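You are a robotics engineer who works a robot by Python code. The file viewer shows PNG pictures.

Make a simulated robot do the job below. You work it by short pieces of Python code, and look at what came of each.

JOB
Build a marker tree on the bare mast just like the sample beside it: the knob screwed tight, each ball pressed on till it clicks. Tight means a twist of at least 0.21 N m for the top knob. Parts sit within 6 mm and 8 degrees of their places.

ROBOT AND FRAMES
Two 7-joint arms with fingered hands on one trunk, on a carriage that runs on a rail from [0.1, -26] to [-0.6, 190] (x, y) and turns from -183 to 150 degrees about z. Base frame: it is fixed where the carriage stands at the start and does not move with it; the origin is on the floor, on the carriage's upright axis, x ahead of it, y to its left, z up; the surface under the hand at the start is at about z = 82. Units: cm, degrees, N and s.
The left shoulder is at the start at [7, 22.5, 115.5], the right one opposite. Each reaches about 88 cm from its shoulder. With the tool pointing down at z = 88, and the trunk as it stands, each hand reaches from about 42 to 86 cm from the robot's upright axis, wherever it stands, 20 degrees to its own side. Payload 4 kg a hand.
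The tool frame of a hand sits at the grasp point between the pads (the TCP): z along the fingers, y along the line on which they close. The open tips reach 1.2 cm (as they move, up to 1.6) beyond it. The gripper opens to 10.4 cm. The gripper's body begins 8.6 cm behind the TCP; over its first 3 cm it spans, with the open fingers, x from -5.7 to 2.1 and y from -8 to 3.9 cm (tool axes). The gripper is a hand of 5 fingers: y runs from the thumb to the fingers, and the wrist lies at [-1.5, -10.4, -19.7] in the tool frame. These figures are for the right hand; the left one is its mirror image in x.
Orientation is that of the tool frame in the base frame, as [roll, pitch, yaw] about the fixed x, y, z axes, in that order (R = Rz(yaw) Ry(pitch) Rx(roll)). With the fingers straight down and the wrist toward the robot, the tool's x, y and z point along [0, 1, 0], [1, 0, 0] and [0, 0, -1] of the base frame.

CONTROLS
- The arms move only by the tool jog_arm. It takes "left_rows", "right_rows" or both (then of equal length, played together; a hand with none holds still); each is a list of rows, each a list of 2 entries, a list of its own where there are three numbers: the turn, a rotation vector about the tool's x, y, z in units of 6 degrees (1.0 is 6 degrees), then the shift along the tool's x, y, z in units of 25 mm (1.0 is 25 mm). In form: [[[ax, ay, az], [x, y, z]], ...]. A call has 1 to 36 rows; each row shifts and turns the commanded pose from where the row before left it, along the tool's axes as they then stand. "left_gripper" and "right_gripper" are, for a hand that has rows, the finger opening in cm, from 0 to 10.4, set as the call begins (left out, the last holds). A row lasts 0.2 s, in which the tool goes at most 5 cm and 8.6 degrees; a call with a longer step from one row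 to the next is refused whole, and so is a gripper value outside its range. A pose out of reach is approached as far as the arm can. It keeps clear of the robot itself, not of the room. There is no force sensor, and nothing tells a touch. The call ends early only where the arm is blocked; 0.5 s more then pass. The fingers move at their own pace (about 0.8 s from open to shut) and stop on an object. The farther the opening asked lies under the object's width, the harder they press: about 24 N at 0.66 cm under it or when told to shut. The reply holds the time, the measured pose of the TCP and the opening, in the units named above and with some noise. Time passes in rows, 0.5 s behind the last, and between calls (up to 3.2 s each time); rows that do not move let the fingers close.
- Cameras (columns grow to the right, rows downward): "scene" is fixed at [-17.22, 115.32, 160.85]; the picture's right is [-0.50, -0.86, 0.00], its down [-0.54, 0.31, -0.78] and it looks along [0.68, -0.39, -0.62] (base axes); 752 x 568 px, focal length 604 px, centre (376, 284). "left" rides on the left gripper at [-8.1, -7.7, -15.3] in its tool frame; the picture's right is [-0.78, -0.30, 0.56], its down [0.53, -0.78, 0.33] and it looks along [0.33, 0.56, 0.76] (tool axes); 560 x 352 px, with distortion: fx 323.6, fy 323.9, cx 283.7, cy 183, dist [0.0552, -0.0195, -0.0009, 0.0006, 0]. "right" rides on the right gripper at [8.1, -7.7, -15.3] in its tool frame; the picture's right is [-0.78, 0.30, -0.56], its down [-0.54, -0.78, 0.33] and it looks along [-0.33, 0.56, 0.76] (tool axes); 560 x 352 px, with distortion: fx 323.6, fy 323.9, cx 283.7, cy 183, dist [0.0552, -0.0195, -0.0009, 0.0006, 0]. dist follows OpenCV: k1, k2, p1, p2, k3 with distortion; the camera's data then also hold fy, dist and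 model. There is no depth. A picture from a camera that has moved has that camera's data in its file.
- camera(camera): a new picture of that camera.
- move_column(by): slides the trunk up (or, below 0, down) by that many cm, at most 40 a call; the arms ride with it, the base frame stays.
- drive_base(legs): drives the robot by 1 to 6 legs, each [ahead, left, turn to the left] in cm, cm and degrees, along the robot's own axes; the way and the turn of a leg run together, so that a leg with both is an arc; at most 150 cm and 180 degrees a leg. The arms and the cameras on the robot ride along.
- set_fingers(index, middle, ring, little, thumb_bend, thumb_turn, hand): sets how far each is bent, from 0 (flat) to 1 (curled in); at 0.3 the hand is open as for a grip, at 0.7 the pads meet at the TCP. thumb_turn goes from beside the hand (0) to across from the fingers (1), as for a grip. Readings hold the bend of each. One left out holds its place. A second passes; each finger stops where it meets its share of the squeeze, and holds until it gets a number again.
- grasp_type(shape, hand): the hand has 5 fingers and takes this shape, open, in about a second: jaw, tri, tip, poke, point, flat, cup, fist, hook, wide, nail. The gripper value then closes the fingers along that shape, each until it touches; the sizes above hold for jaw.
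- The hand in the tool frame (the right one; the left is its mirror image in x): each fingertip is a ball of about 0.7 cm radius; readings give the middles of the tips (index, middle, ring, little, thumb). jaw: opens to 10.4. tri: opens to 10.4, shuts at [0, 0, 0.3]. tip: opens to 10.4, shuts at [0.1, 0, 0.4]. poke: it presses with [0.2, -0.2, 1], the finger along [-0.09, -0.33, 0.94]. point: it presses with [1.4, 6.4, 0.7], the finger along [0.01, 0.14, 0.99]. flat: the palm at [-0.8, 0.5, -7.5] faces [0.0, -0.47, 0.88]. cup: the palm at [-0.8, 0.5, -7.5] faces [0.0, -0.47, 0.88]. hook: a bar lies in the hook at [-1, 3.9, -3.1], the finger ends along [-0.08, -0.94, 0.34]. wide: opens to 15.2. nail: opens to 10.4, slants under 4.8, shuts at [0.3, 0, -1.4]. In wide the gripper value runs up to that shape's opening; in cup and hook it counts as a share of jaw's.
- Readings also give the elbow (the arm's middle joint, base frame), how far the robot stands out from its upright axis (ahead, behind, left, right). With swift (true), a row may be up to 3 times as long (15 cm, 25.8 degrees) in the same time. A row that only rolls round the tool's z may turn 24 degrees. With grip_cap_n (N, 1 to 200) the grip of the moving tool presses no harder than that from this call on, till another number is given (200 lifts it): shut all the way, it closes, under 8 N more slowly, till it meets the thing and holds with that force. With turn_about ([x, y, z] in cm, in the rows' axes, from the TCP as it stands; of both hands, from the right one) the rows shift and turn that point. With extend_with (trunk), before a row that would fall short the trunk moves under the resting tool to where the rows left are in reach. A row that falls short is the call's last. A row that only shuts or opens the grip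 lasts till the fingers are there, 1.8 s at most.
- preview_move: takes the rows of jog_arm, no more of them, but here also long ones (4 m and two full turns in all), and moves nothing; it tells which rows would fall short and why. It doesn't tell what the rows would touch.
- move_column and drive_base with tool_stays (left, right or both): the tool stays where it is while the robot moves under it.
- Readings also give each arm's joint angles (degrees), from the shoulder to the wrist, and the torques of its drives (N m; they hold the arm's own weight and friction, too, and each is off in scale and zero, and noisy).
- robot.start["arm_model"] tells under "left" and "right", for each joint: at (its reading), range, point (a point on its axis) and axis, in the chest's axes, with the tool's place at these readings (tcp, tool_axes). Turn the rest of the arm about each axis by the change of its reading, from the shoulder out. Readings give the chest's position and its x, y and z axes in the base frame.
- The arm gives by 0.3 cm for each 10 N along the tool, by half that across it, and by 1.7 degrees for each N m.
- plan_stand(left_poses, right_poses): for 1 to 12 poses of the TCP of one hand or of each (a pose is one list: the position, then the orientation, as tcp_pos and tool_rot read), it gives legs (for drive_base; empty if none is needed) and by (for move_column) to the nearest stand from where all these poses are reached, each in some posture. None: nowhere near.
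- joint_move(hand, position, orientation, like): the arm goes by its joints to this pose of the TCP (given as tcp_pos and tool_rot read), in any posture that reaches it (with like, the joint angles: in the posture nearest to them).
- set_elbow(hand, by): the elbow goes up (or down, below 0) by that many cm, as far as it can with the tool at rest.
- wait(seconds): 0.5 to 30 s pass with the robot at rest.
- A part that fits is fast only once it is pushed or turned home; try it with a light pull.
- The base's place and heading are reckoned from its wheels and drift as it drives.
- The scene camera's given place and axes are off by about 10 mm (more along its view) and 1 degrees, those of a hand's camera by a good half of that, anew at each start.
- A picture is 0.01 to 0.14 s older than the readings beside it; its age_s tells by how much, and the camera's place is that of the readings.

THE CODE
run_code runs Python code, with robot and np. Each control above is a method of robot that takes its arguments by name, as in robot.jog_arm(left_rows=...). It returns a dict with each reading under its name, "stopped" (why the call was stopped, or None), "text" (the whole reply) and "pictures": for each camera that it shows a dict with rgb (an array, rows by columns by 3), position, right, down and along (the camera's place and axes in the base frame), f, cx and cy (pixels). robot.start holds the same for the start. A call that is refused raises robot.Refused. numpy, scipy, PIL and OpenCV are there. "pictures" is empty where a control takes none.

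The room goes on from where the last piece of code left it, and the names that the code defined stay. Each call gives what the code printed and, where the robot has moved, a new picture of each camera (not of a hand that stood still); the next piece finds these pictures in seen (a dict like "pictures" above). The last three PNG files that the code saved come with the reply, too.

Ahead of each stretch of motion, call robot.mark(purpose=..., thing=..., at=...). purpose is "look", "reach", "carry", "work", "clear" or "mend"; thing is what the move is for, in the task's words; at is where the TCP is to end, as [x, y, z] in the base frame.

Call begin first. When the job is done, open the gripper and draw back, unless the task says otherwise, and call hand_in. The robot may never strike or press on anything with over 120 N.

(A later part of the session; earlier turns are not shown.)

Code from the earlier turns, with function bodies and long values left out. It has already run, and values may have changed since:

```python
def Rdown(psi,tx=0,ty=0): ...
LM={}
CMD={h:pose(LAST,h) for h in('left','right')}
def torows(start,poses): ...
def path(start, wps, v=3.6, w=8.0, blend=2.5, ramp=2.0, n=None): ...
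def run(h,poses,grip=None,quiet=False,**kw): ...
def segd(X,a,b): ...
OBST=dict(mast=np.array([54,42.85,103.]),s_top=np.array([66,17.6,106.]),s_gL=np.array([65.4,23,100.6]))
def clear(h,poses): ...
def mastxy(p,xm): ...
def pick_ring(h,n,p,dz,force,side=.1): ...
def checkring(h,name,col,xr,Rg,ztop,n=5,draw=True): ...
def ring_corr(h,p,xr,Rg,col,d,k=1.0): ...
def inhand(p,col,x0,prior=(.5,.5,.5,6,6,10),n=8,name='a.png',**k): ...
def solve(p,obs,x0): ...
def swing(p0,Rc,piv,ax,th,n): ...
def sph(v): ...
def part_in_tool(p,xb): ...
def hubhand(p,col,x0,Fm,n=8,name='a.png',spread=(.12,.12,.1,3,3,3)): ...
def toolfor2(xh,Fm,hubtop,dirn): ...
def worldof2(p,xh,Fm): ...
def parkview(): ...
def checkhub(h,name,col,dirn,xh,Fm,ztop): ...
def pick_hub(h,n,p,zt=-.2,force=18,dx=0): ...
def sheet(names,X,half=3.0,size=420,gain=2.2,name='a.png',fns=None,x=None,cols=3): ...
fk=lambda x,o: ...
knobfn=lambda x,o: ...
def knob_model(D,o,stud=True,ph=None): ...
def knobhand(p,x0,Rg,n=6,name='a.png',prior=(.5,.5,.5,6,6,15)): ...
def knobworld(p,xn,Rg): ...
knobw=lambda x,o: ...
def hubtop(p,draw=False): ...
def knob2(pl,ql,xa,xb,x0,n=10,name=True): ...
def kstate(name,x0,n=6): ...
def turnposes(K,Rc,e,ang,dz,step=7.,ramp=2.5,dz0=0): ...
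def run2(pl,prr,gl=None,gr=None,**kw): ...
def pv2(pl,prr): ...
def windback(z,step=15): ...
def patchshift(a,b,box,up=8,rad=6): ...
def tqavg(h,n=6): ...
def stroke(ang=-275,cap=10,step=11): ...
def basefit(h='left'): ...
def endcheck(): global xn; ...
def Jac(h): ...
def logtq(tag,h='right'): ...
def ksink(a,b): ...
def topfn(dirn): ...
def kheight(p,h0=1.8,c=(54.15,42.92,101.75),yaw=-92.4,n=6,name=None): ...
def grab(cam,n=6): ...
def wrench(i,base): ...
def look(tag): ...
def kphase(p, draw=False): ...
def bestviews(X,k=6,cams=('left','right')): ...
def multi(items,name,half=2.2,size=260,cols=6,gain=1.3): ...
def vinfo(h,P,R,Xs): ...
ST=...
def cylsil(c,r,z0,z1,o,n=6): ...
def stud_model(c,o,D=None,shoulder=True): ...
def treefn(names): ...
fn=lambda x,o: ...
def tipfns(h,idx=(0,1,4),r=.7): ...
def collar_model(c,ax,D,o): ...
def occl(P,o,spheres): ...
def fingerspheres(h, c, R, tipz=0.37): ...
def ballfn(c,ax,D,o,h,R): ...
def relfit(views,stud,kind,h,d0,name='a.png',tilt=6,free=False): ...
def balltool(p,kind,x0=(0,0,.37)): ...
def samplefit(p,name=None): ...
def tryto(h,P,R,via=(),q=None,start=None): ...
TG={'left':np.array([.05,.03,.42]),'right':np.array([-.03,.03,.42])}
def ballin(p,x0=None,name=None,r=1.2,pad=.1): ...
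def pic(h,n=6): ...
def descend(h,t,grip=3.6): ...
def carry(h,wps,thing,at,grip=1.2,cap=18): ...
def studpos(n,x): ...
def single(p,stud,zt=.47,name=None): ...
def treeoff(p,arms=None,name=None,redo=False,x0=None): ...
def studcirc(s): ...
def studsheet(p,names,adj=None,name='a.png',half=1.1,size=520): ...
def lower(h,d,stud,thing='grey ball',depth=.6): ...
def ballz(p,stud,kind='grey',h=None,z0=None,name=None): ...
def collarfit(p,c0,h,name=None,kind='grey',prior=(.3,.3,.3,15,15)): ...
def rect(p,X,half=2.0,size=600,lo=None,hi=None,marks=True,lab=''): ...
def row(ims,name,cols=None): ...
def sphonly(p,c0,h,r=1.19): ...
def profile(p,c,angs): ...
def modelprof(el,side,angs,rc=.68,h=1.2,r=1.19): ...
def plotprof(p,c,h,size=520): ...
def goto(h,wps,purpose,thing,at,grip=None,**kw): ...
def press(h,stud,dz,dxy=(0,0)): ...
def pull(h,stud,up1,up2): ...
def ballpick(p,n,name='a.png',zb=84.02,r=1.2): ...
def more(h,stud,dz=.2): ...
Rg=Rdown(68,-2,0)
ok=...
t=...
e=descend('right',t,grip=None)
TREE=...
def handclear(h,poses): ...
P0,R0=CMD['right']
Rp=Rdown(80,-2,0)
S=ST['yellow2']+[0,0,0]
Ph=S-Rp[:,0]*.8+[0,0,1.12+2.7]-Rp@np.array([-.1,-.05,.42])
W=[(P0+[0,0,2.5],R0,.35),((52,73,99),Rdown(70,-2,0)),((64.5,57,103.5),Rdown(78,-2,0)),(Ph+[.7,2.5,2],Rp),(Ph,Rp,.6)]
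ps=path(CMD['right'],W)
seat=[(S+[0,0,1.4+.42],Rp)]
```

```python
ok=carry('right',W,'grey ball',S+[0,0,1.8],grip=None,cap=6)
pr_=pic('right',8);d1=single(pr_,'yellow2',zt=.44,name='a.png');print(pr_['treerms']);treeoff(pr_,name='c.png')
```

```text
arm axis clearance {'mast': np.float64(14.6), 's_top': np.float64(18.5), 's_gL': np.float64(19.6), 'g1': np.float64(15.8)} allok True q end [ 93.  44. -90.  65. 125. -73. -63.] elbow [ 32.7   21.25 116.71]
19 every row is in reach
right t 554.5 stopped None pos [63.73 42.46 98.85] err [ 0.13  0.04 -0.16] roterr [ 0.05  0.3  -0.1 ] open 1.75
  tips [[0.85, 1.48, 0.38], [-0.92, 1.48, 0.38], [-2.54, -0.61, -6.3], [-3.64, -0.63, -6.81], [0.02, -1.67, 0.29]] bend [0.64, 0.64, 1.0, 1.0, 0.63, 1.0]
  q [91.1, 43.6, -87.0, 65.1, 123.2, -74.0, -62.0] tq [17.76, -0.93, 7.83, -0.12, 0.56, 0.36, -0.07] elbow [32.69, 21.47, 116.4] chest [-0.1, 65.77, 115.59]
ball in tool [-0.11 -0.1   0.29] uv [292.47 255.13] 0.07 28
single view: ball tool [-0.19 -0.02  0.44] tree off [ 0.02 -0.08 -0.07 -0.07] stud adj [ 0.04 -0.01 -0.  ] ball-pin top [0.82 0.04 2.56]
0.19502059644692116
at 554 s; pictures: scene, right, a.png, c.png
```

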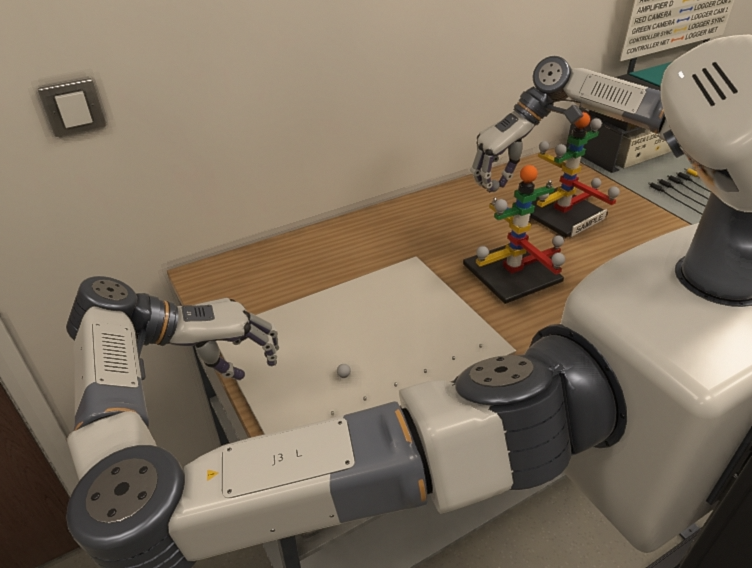

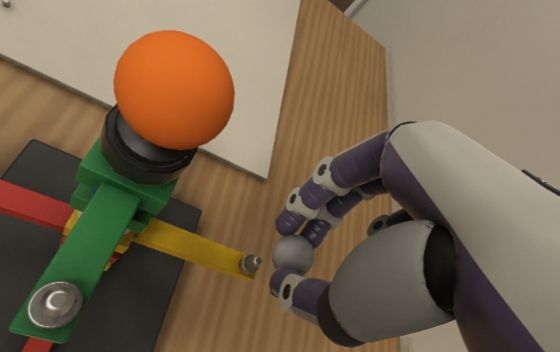

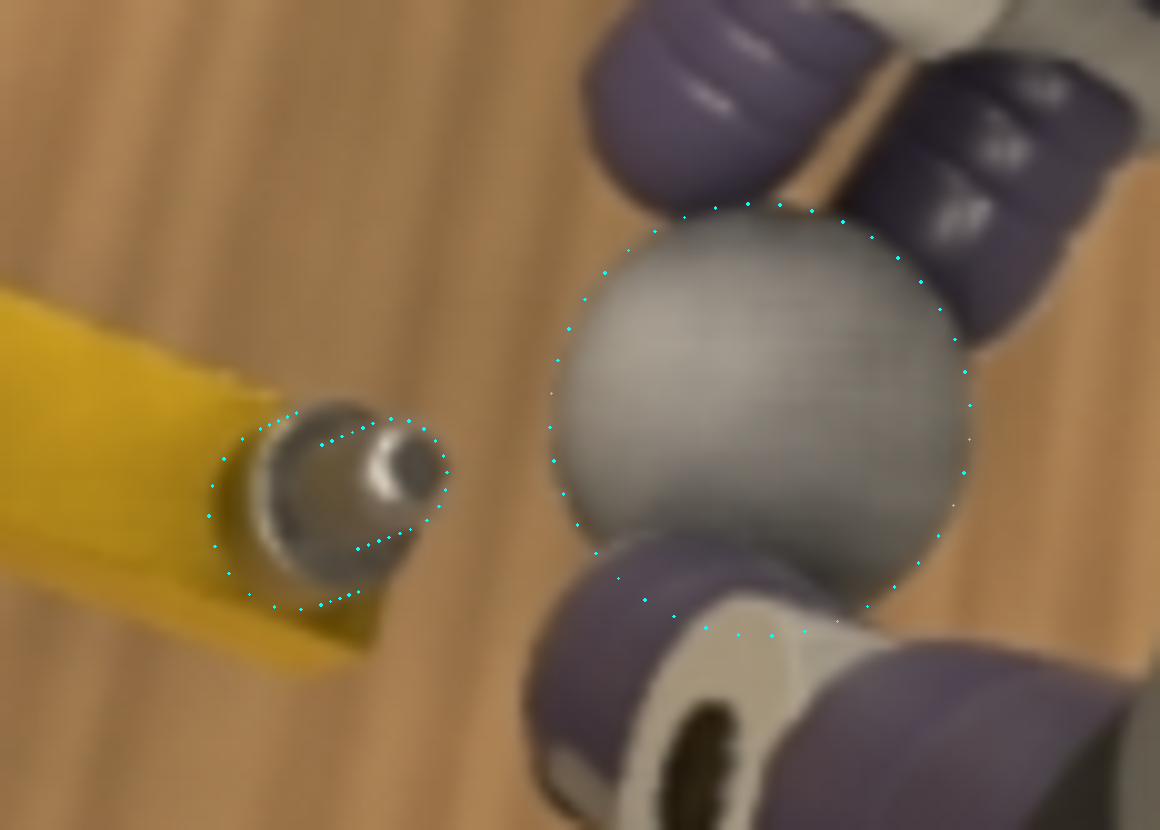

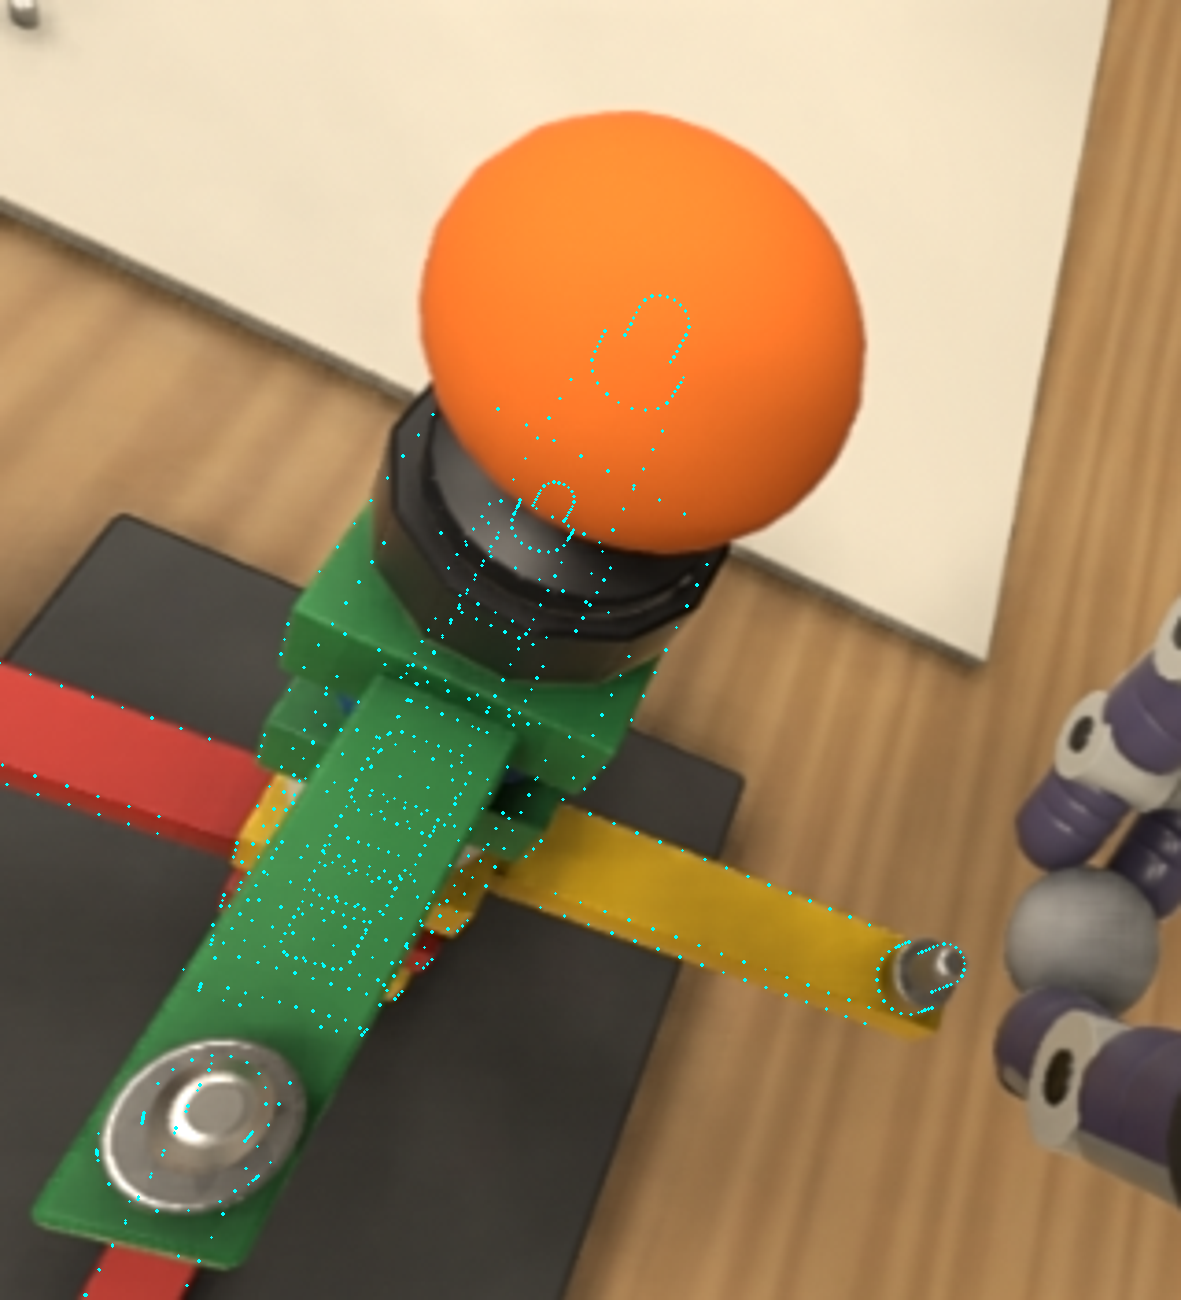

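```python
lower('right',[.81,.04,2.56],'yellow2',depth=.45)
pr_=pic('right',8);z=ballz(pr_,'yellow2',h='right',z0=2.0,name='a.png');d=single(pr_,'yellow2',zt=.44)
```

```text
yellow2_hover tq [17.76 -0.93  7.83 -0.12  0.56  0.36 -0.07] dz-axis [ 0.   -1.    0.01  1.    0.07 -0.56 -0.78] roterr [ 0.05  0.3  -0.1 ]
right t 555.8 stopped None pos [62.89 42.4  97.12] err [ 0.1   0.02 -0.08] roterr [-0.03  0.41 -0.2 ] open 1.77
  tips [[0.85, 1.48, 0.38], [-0.92, 1.48, 0.38], [-2.54, -0.61, -6.3], [-3.64, -0.63, -6.81], [0.02, -1.67, 0.29]] bend [0.64, 0.64, 1.0, 1.0, 0.63, 1.0]
  q [89.3, 45.3, -87.9, 68.1, 122.9, -71.3, -62.2] tq [17.27, -0.48, 7.88, 0.31, 0.6, 0.44, -0.12] elbow [32.34, 20.66, 115.6] chest [-0.24, 65.77, 116.02]
yellow2_on tq [17.27 -0.48  7.88  0.31  0.6   0.44 -0.12] dz-axis [ 0.   -1.   -0.01  1.    0.02 -0.56 -0.78] roterr [-0.03  0.41 -0.2 ]
yellow2_on F [-0.3  0.1 -0.5] M [ 0.04 -0.06  0.03] sd Mz 0.12
R308 yellow2 ball above hub top 1.981 side -0.04 rms 0.22 35 off [ 0.04 -0.14 -0.24 -0.09]
ball in tool [-0.16 -0.06  0.37] uv [292.58 255.35] 0.11 30
single view: ball tool [-0.2  -0.03  0.44] tree off [ 0.04 -0.14 -0.24 -0.09] stud adj [0.09 0.01 0.  ] ball-pin top [-0.06 -0.04  0.83]
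at 556 s; pictures: scene, right, a.png
```

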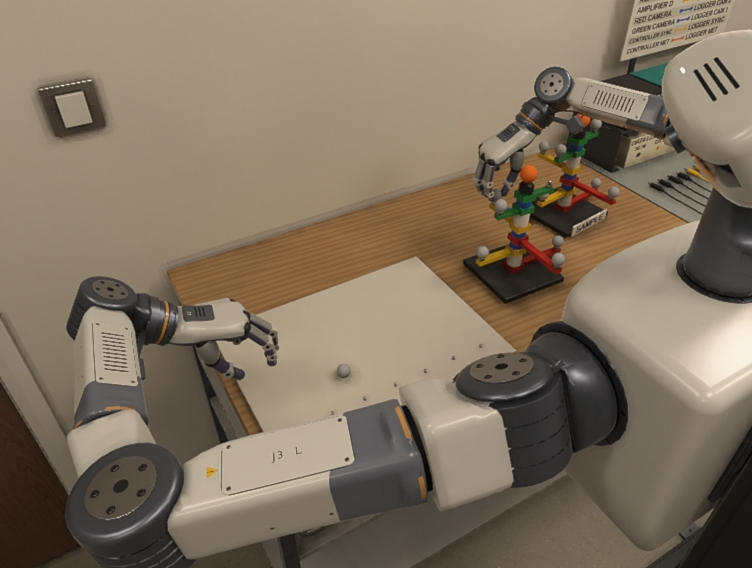

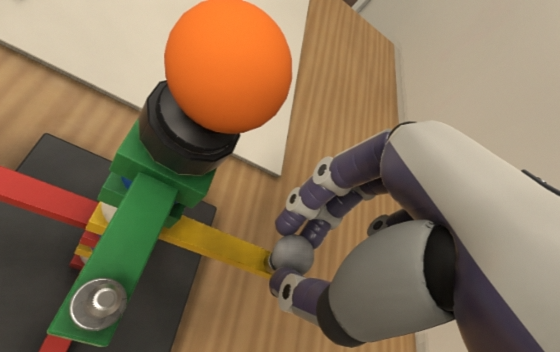

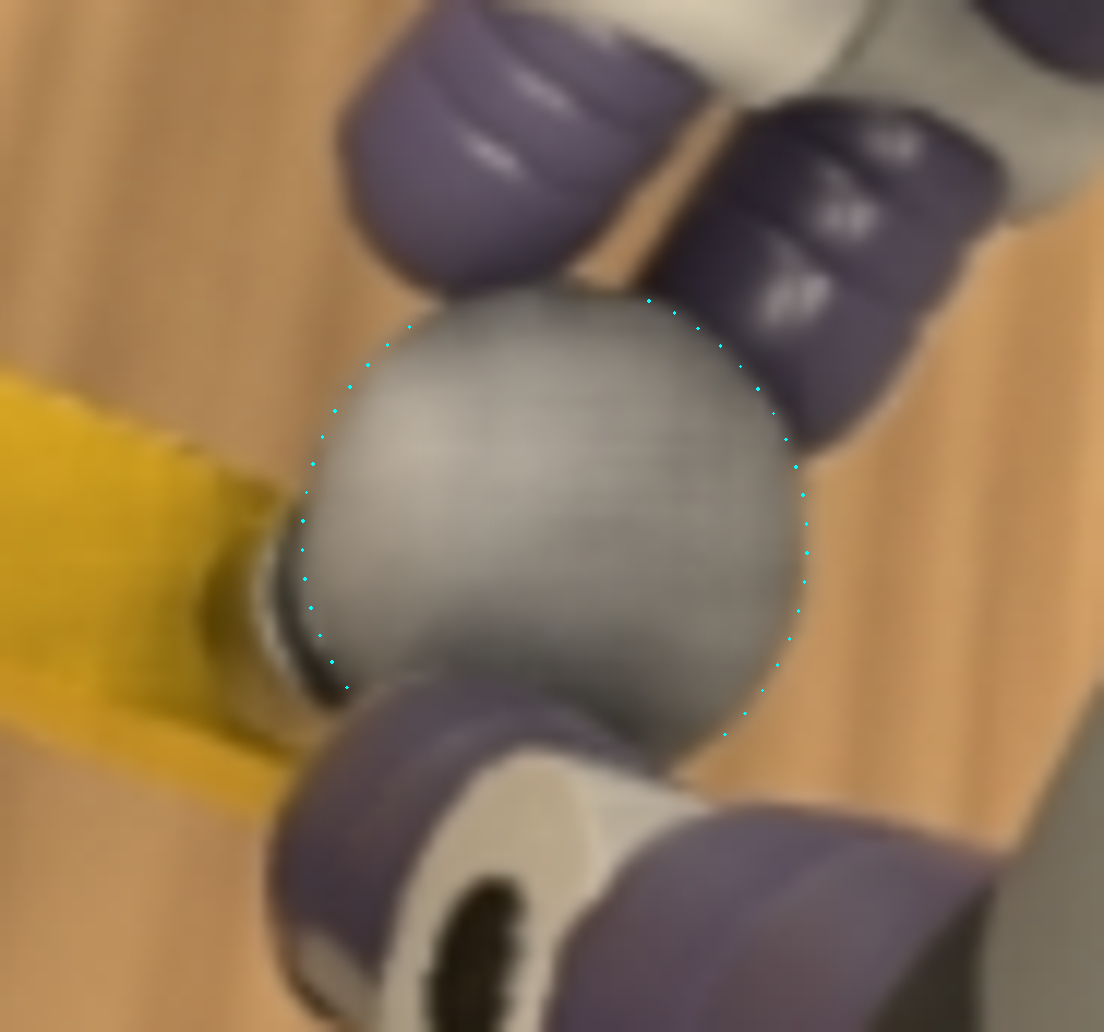

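```python
P0,R0=CMD['right'];run('right',path(CMD['right'],[(P0+[.02,0,-.5],R0,.1)],ramp=1),quiet=True)
press('right','yellow2',.04+1.5)
pr_=pic('right',8);z=ballz(pr_,'yellow2',h='right',z0=1.4,name='a.png');ballin(pr_,r=1.2,x0=[-.2,-.1,.2])
```

```text
right t 558.0 stopped None pos [62.69 42.39 96.48] err [-0.12  0.01  1.32] roterr [ 0.24 -0.35 -0.2 ] open 1.59
  tips [[0.9, 1.19, 0.32], [-0.86, 1.35, 0.3], [-2.5, -0.33, -6.51], [-3.7, -0.64, -6.94], [-0.01, -1.53, 0.2]] bend [0.67, 0.65, 1.0, 1.0, 0.62, 1.0]
  q [88.0, 45.5, -87.3, 68.3, 122.4, -70.2, -62.9] tq [5.14, -2.18, 0.53, 1.08, -0.97, 0.56, -0.27] elbow [31.9, 20.54, 115.08] chest [-0.48, 65.92, 116.03]
yellow2_press tq [ 5.14 -2.18  0.53  1.08 -0.97  0.56 -0.27] dz-axis [ 0.   -1.   -0.02  1.    0.01 -0.56 -0.77] roterr [ 0.24 -0.35 -0.2 ]
yellow2_press F [  2.2   4.2 -22. ] M [ 0.09 -0.1  -0.11] sd Mz 0.12
R309 yellow2 ball above hub top 1.467 side -0.04 rms 0.17 31 off [-0.16 -0.02 -0.06 -0.15]
ball in tool [-0.38  0.22  0.39] uv [296.67 252.76] 0.14 18
at 558 s; pictures: scene, right, a.png
```

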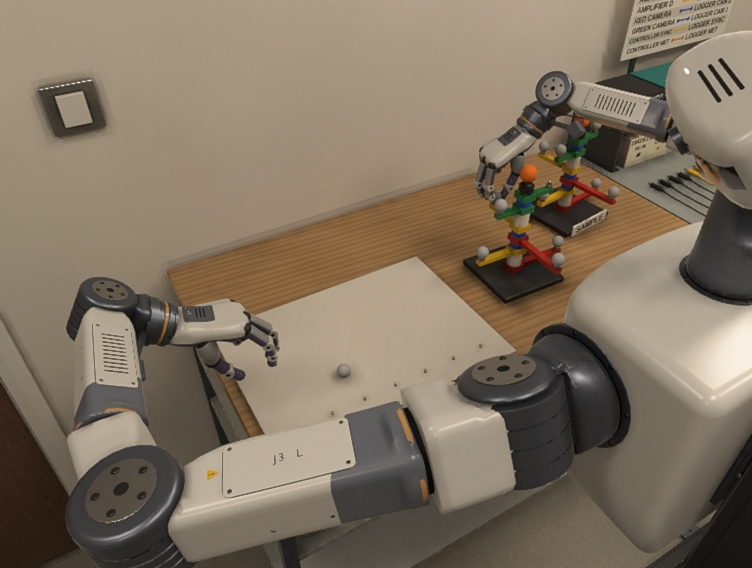

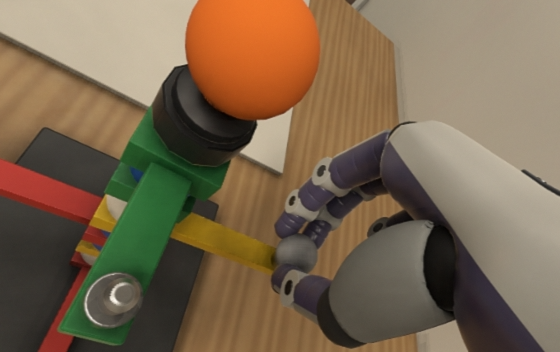

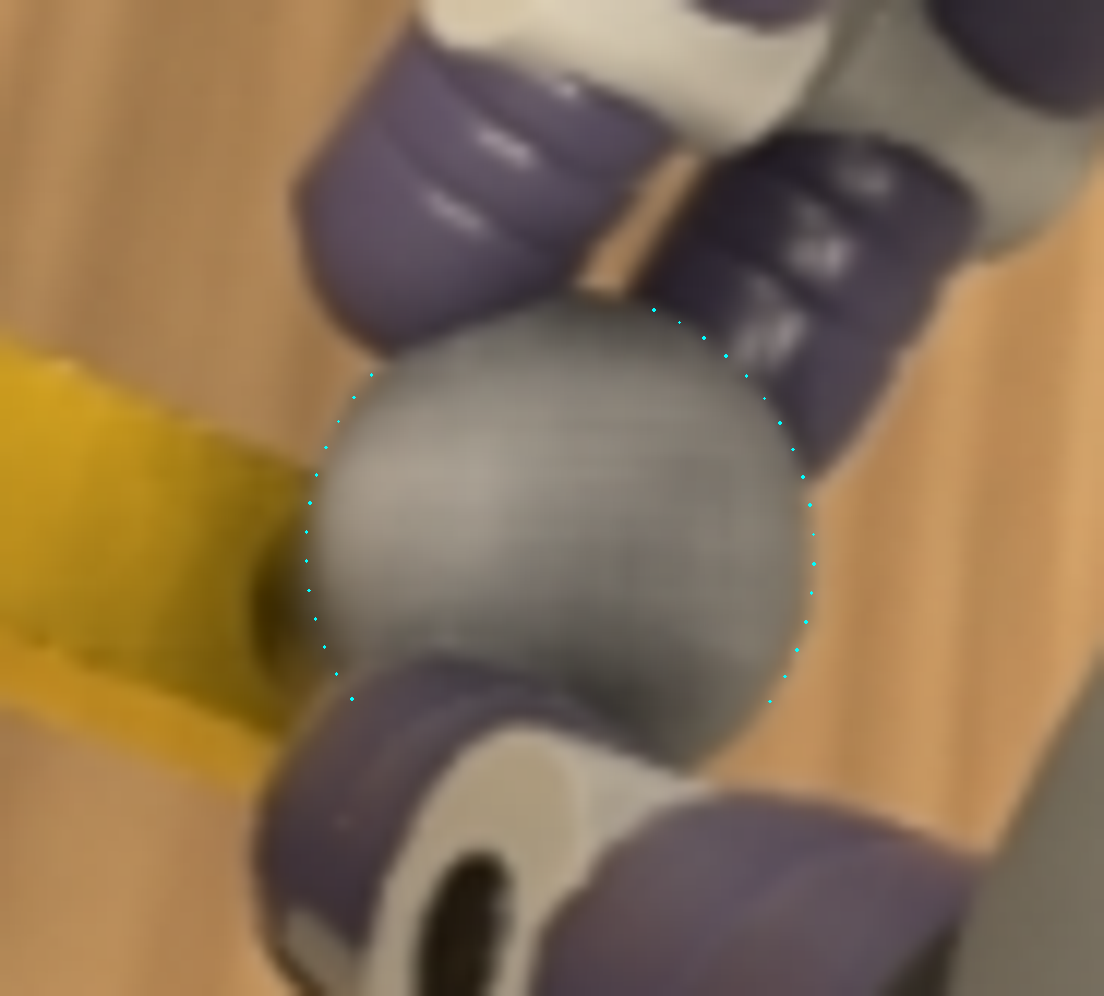

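```python
pull('right','yellow2',1.35,1.95)
pr_=pic('right',8);z=ballz(pr_,'yellow2',h='right',z0=1.5,name='a.png');ballin(pr_,r=1.2,x0=[-.15,-.1,.6])
```

```text
yellow2_neutral tq [16.64 -1.24  7.72 -0.4   0.33  0.88 -0.09] dz-axis [ 0.   -1.   -0.02  1.    0.02 -0.56 -0.78] roterr [-0.08  0.12 -0.1 ]
yellow2_neutral F [ 2.4  0.9 -2.1] M [ 0.    0.02 -0.1 ] sd Mz 0.12
right t 560.2 stopped None pos [62.91 42.38 96.98] err [ 0.1   0.   -0.13] roterr [ 0.04  0.2  -0.2 ] open 1.67
  tips [[0.98, 1.37, 0.43], [-0.94, 1.44, 0.38], [-2.51, -0.59, -6.32], [-3.58, -0.7, -6.81], [-0.01, -1.79, 0.36]] bend [0.65, 0.64, 1.0, 1.0, 0.63, 1.0]
  q [88.6, 45.4, -86.8, 68.4, 122.1, -71.3, -62.0] tq [18.17, -1.28, 8.67, 0.46, 0.83, 0.67, -0.09] elbow [32.25, 20.53, 115.37] chest [-0.14, 65.72, 116.0]
yellow2_pull tq [18.17 -1.28  8.67  0.46  0.83  0.67 -0.09] dz-axis [-0.   -1.   -0.02  1.    0.03 -0.56 -0.78] roterr [ 0.04  0.2  -0.2 ]
yellow2_pull F [0.5 1.2 1.1] M [-0.   -0.02 -0.  ] sd Mz 0.12
R310 yellow2 ball above hub top 1.499 side -0.04 rms 0.21 38 off [-0.02 -0.06 -0.04 -0.12]
ball in tool [-0.35  0.04  0.94] uv [289.92 256.92] 0.11 25
at 560 s; pictures: scene, right, a.png
```

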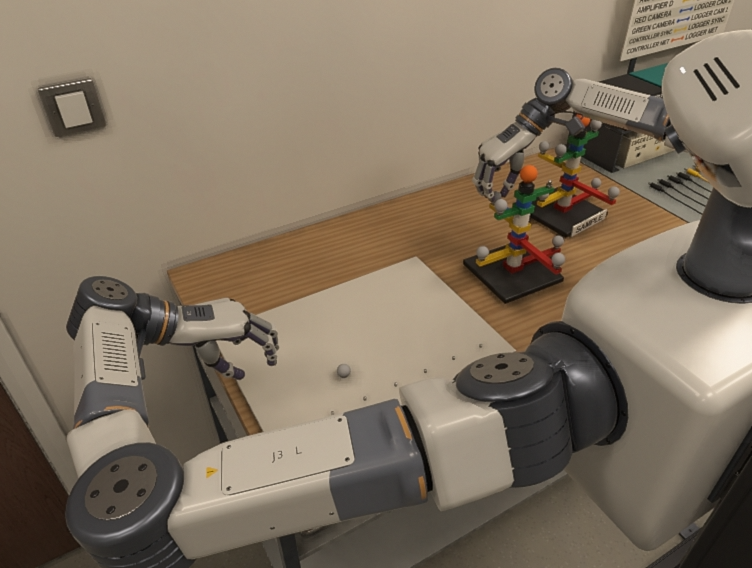

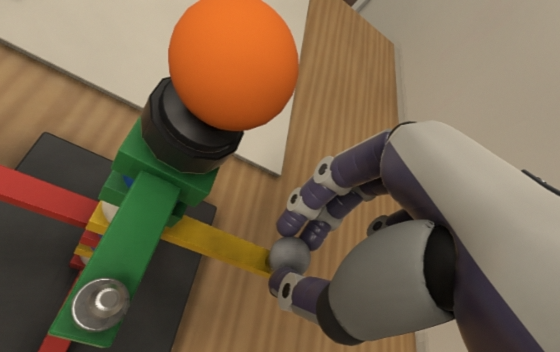

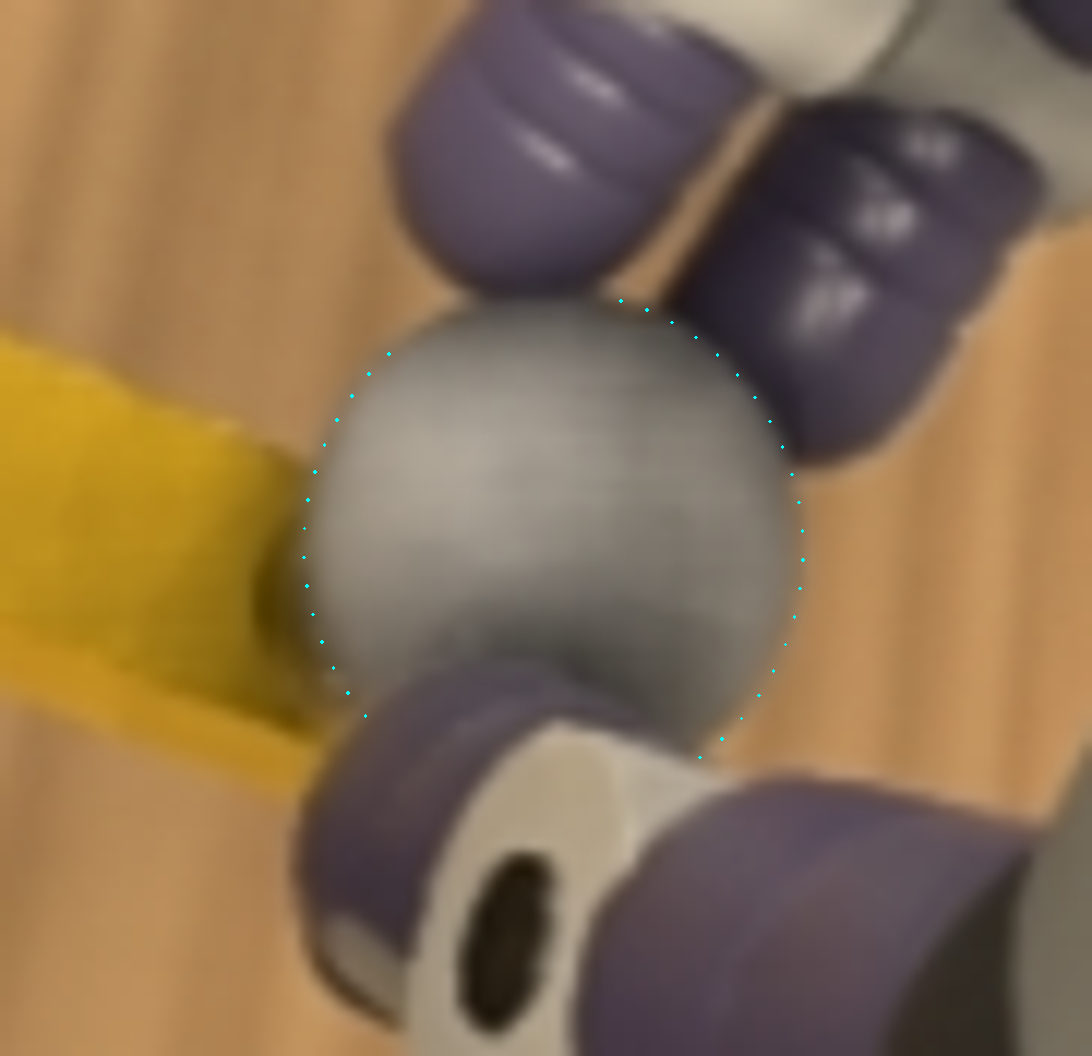

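```python
P0,R0=CMD['right'];TREE['y2']=((62.95,42.5,96.2),1.2)
Rg=Rdown(62,-2,0);Ph=LM['ball2']+[0,.1,4.9]
W=[(P0+[.3,0,3],R0,.45),((64.5,56,103.5),Rdown(78,-2,0)),((50,78,99),Rdown(66,-2,0)),(Ph,Rg,.7)]
ps=path(CMD['right'],W);handclear('right',ps[2:]);clear('right',ps+[(LM['ball2']+[0,0,.4],Rg)])
robot.mark(purpose='clear',thing='grey ball',at=[63.2,42.4,100])
run('right',[CMD['right']],grip=3.5,quiet=True)
ok=goto('right',W,'reach','grey ball',LM['ball2']+[0,0,.4],grip_cap_n=6)
if ok:
    pr_=pic('right',8);t=ballpick(pr_,'ball2')
```

```text
{'orange': (4.3, 1, 'fingers'), 'knob': (4.5, 0, 'fingers'), 'g1': (5.5, 2, 'tips'), 'g2': (5.1, 0, 'fingers'), 'hub': (4.5, 0, 'tips'), 'y2': (1.5, 0, 'tips')}
arm axis clearance {'mast': np.float64(15.2), 's_top': np.float64(17.7), 's_gL': np.float64(18.4), 'g1': np.float64(19.3)} allok True q end [  92.   -2. -113.   89.   61.  -36.   49.] elbow [ 40.79  46.49 116.2 ]
arm axis clearance {'mast': np.float64(15.2), 's_top': np.float64(17.7), 's_gL': np.float64(18.4), 'g1': np.float64(20.5)} allok True q end [  96.   -1. -110.   91.   67.  -38.   46.] elbow [ 40.69  45.98 119.1 ]
21 every row is in reach
right t 566.3 stopped None pos [46.52 86.77 88.92] err [ 0.18  0.13 -0.02] roterr [ 0.23  0.22 -0.1 ] open 3.51
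  tips [[0.89, 2.54, 0.43], [-0.86, 2.41, 0.41], [-2.5, -0.69, -5.6], [-3.64, -0.8, -6.15], [0.05, -2.64, 0.26]] bend [0.57, 0.57, 0.95, 0.96, 0.57, 1.0]
  q [95.9, -1.2, -109.7, 90.8, 67.5, -38.0, 45.8] tq [15.26, 0.07, 8.02, -1.11, -0.44, 0.64, -0.04] elbow [40.66, 45.72, 118.9] chest [-0.21, 65.82, 116.01]
ball2 shift, radius [-0.1   0.07  1.19] tool [ 0.03 -0.31  4.68] rms 0.13 57 cam tcp [46.37 86.72 88.71]
at 566 s; pictures: scene, right, a.png
```

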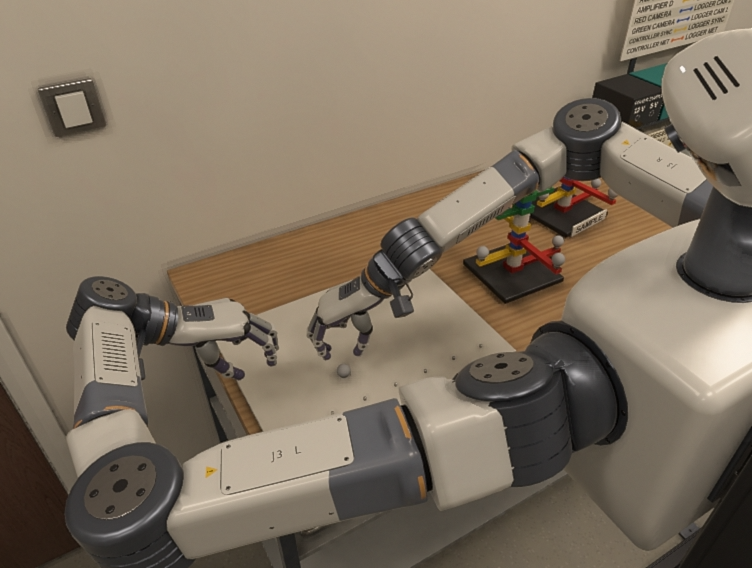

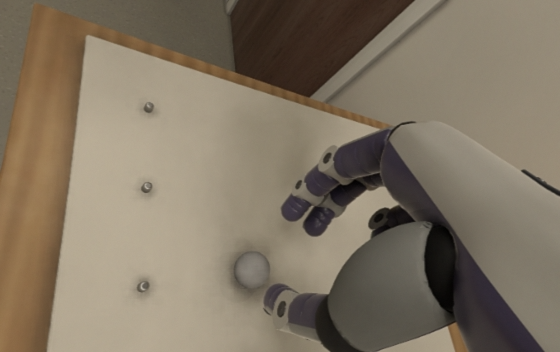

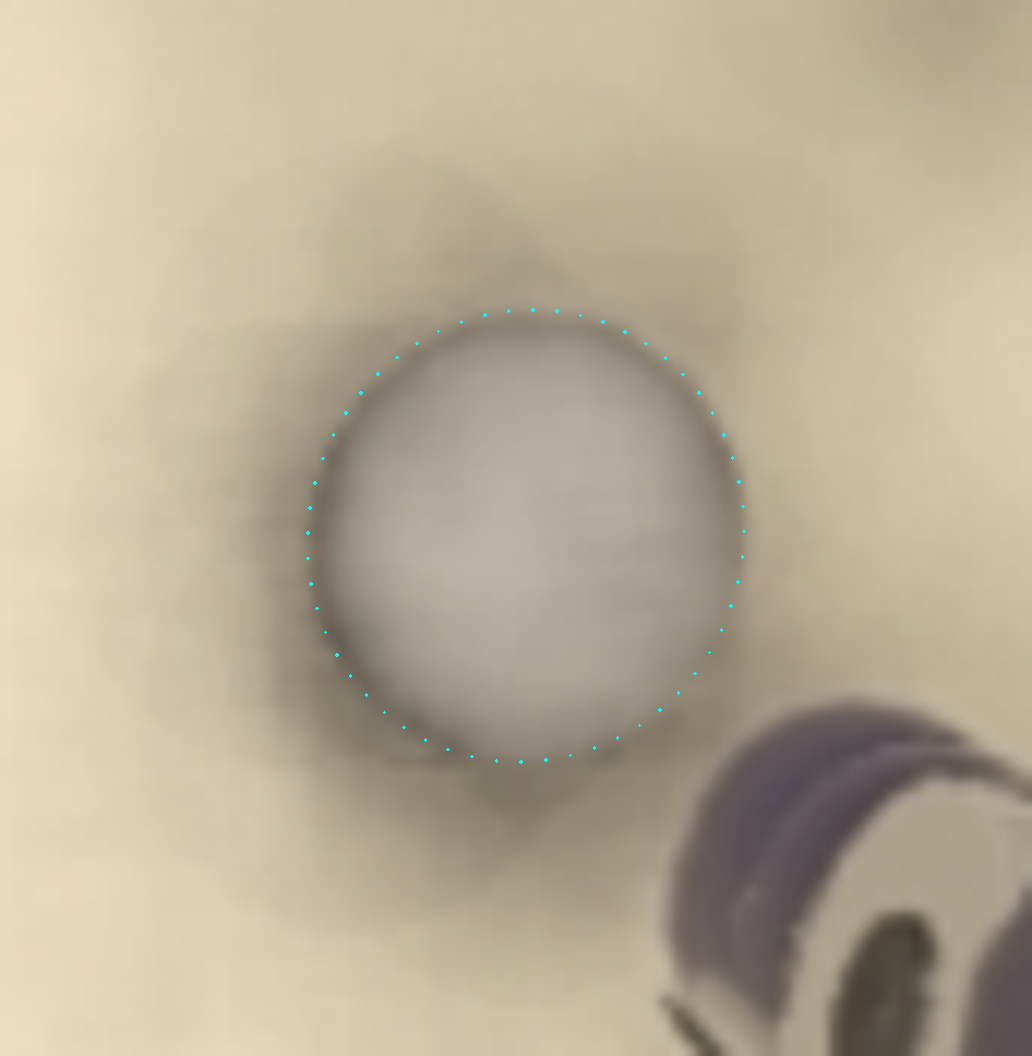

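```python
TG['right']=np.array([-.1,0,.42])
e=descend('right',t+[-.02,.02,.04],grip=None)
if e<.11:
    run('right',[CMD['right']],grip=1.2,grip_cap_n=6);p=pic('right');xb=ballin(p,name='b.png',r=1.2)
    P0,R0=CMD['right'];Rp=Rdown(15,-2,0);S=ST['green2'].copy()
    Ph=S-Rp[:,0]*.8+[0,0,1.12+2.7]-Rp@np.array([-.1,-.05,.42])
    W=[(P0+[0,0,2.5],R0,.35),((42.5,66,100),Rdown(52,-2,0)),((42.5,43,106),Rdown(32,-2,0)),((49,33.5,107.3),Rdown(18,-2,0)),(Ph,Rp,.6)]
    g2=TREE.pop('g2');ps=path(CMD['right'],W);clear('right',ps);handclear('right',ps);handclear('right',[(S+[0,0,1.82],Rp)])
```

```text
to [46.18 86.57 84.63]
right t 567.6 stopped None pos [46.25 86.53 84.53] err [ 0.07 -0.04 -0.1 ] roterr [ 0.23  0.22 -0.1 ] open 3.51
  tips [[0.89, 2.54, 0.43], [-0.86, 2.41, 0.41], [-2.5, -0.69, -5.6], [-3.64, -0.8, -6.15], [0.05, -2.64, 0.26]] bend [0.57, 0.57, 0.95, 0.96, 0.57, 1.0]
  q [89.1, -1.1, -109.9, 89.2, 60.4, -38.1, 46.6] tq [15.56, -0.41, 8.1, 0.06, -0.43, 0.67, -0.04] elbow [40.49, 45.84, 114.83] chest [-0.21, 65.81, 115.98]
ball in tool [-0.13 -0.01  0.5 ] uv [291.06 254.65] 0.22 50
off across the view [ 0.   -0.04  0.02] 0.046420586011543245
right t 569.2 stopped None pos [46.26 86.52 84.58] err [ 0.08 -0.05 -0.05] roterr [ 0.18  0.13 -0.  ] open 1.89
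  tips [[0.72, 1.55, 0.28], [-0.91, 1.57, 0.39], [-2.47, -0.72, -6.06], [-3.62, -0.71, -6.6], [0.04, -1.62, 0.32]] bend [0.64, 0.63, 0.98, 1.0, 0.63, 1.0]
  q [89.1, -1.1, -109.9, 89.2, 60.4, -38.2, 46.6] tq [15.79, -0.51, 7.78, 0.11, -0.31, 0.46, -0.08] elbow [40.81, 45.73, 115.1] chest [-0.21, 65.8, 115.99]
ball in tool [-0.03  0.    0.41] uv [290.6  253.25] 0.17 30
arm axis clearance {'mast': np.float64(16.6), 's_top': np.float64(32.9), 's_gL': np.float64(34.2), 'g1': np.float64(18.8)} allok True q end [ 120.   69. -108.  113.   83.  -61.   32.] elbow [ 19.11  12.17 122.23]
{'orange': (2.2, 23, 'tips'), 'knob': (2.6, 23, 'tips'), 'hub': (5.6, 23, 'tips')}
{'orange': (1.5, 0, 'tips'), 'knob': (1.2, 0, 'tips'), 'hub': (3.2, 0, 'tips')}
at 569 s; pictures: scene, right, a.png, b.png
```

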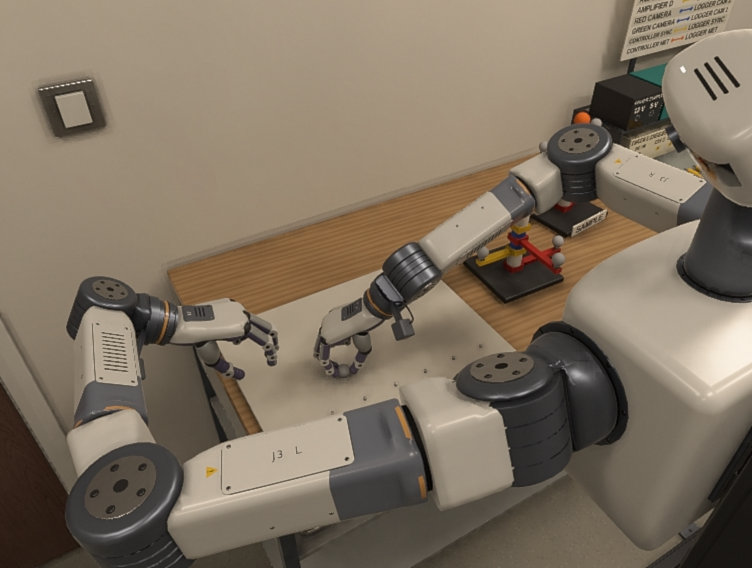

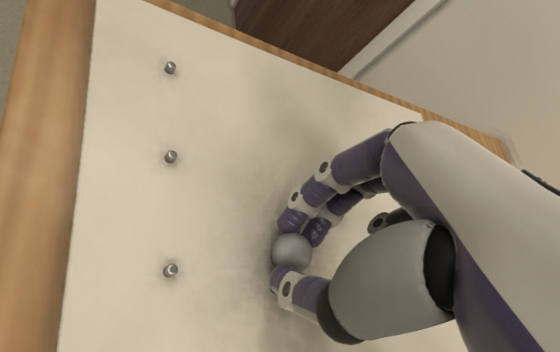

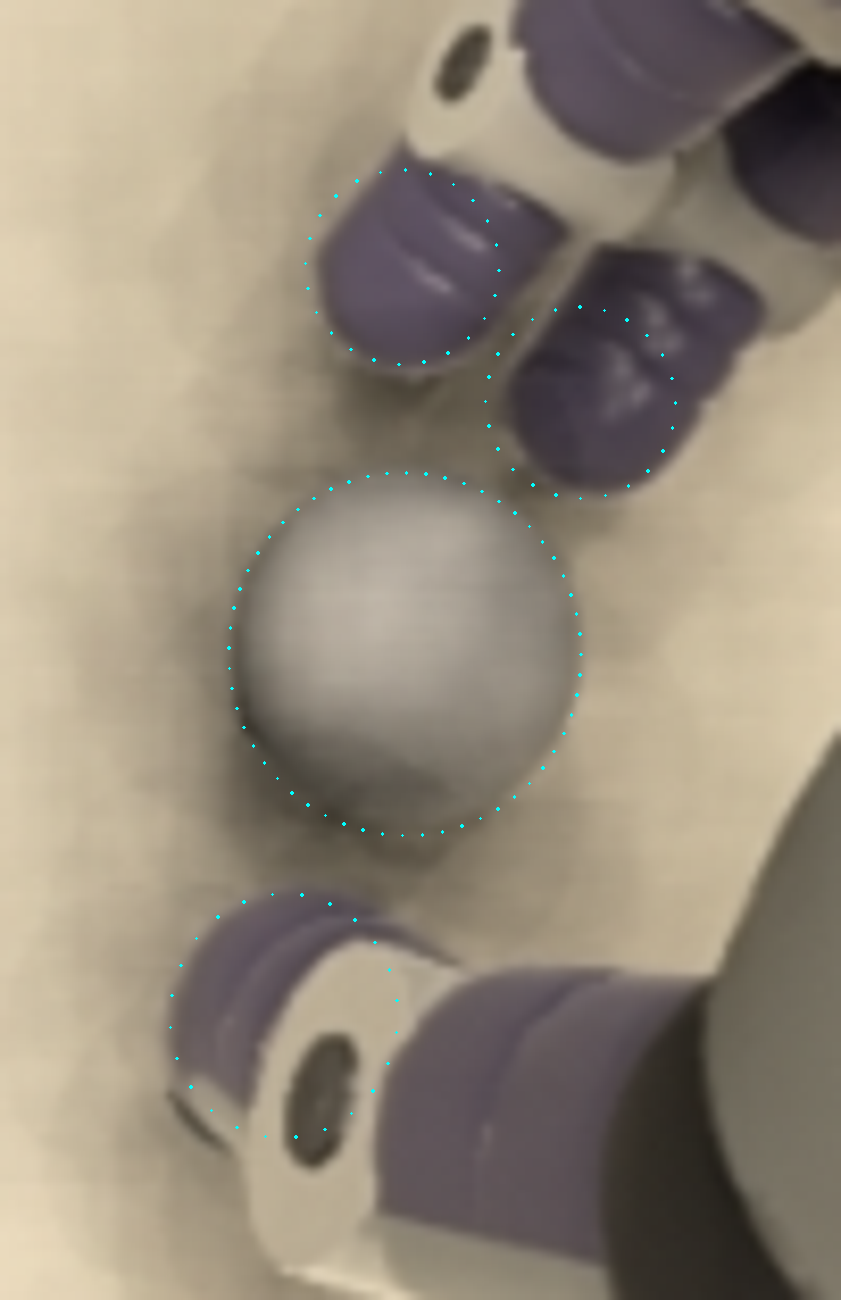

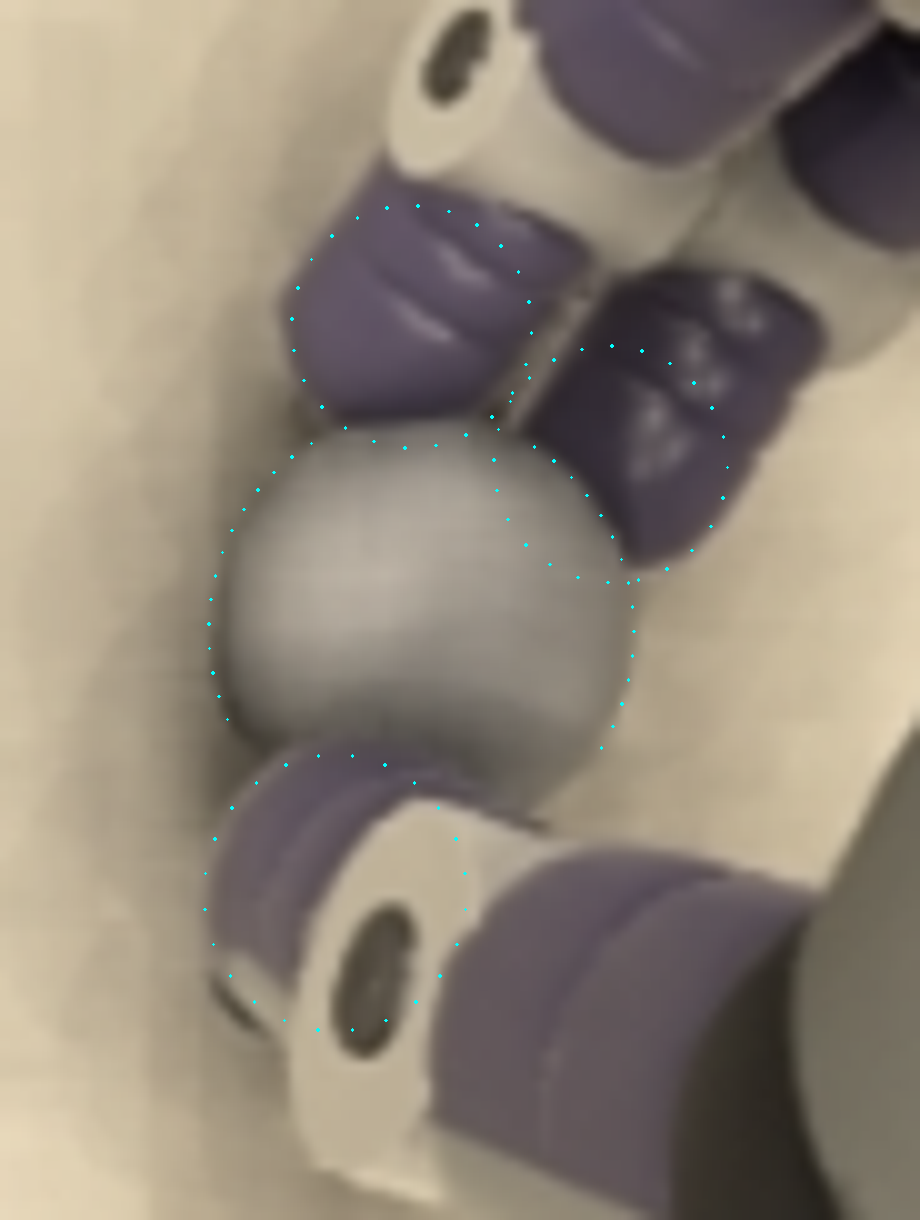

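```python
Rp=Rdown(8,-2,0);Ph=S-Rp[:,0]*.8+[0,0,1.12+2.7]-Rp@np.array([-.05,0,.42])
W=[(P0+[0,0,2.5],R0,.35),((42.5,66,100),Rdown(52,-2,0)),((42.5,43,106),Rdown(30,-2,0)),((49,33.5,107.3),Rdown(12,-2,0)),(Ph,Rp,.6)]
handclear('right',path(CMD['right'],W)+[(S+[0,0,1.82],Rp)])
ok=carry('right',W,'grey ball',S+[0,0,1.8],grip=None,cap=6)
pr_=pic('right',8);d1=single(pr_,'green2',zt=.46,name='a.png');print(pr_['treerms']);treeoff(pr_,name='c.png')
```

```text
{'orange': (1.7, 24, 'tips'), 'knob': (1.4, 24, 'tips'), 'hub': (3.3, 24, 'tips')}
arm axis clearance {'mast': np.float64(16.6), 's_top': np.float64(33.9), 's_gL': np.float64(34.9), 'g1': np.float64(18.8)} allok True q end [ 120.   69. -109.  115.   79.  -64.   42.] elbow [ 19.39  12.34 122.51]
24 every row is in reach
right t 574.4 stopped None pos [ 54.1   36.61 105.86] err [ 0.04 -0.01 -0.15] roterr [-0.11  0.09  0.1 ] open 1.8
  tips [[0.84, 1.49, 0.41], [-0.91, 1.57, 0.39], [-2.54, -0.58, -6.27], [-3.7, -0.6, -6.86], [0.07, -1.59, 0.23]] bend [0.64, 0.63, 1.0, 1.0, 0.63, 1.0]
  q [118.4, 68.7, -106.8, 114.9, 78.1, -64.2, 42.0] tq [10.39, -5.08, 8.27, -1.41, -0.56, 0.7, -0.05] elbow [19.56, 12.31, 122.12] chest [-0.18, 65.88, 115.98]
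ball in tool [ 0.03 -0.11  0.34] uv [290.  254.3] 0.16 31
single view: ball tool [-0.03 -0.05  0.46] tree off [ 0.01 -0.03 -0.05 -0.09] stud adj [ 0.  0. -0.] ball-pin top [ 0.13 -0.66  2.51]
0.22036821908087592
at 574 s; pictures: scene, right, a.png, c.png
```

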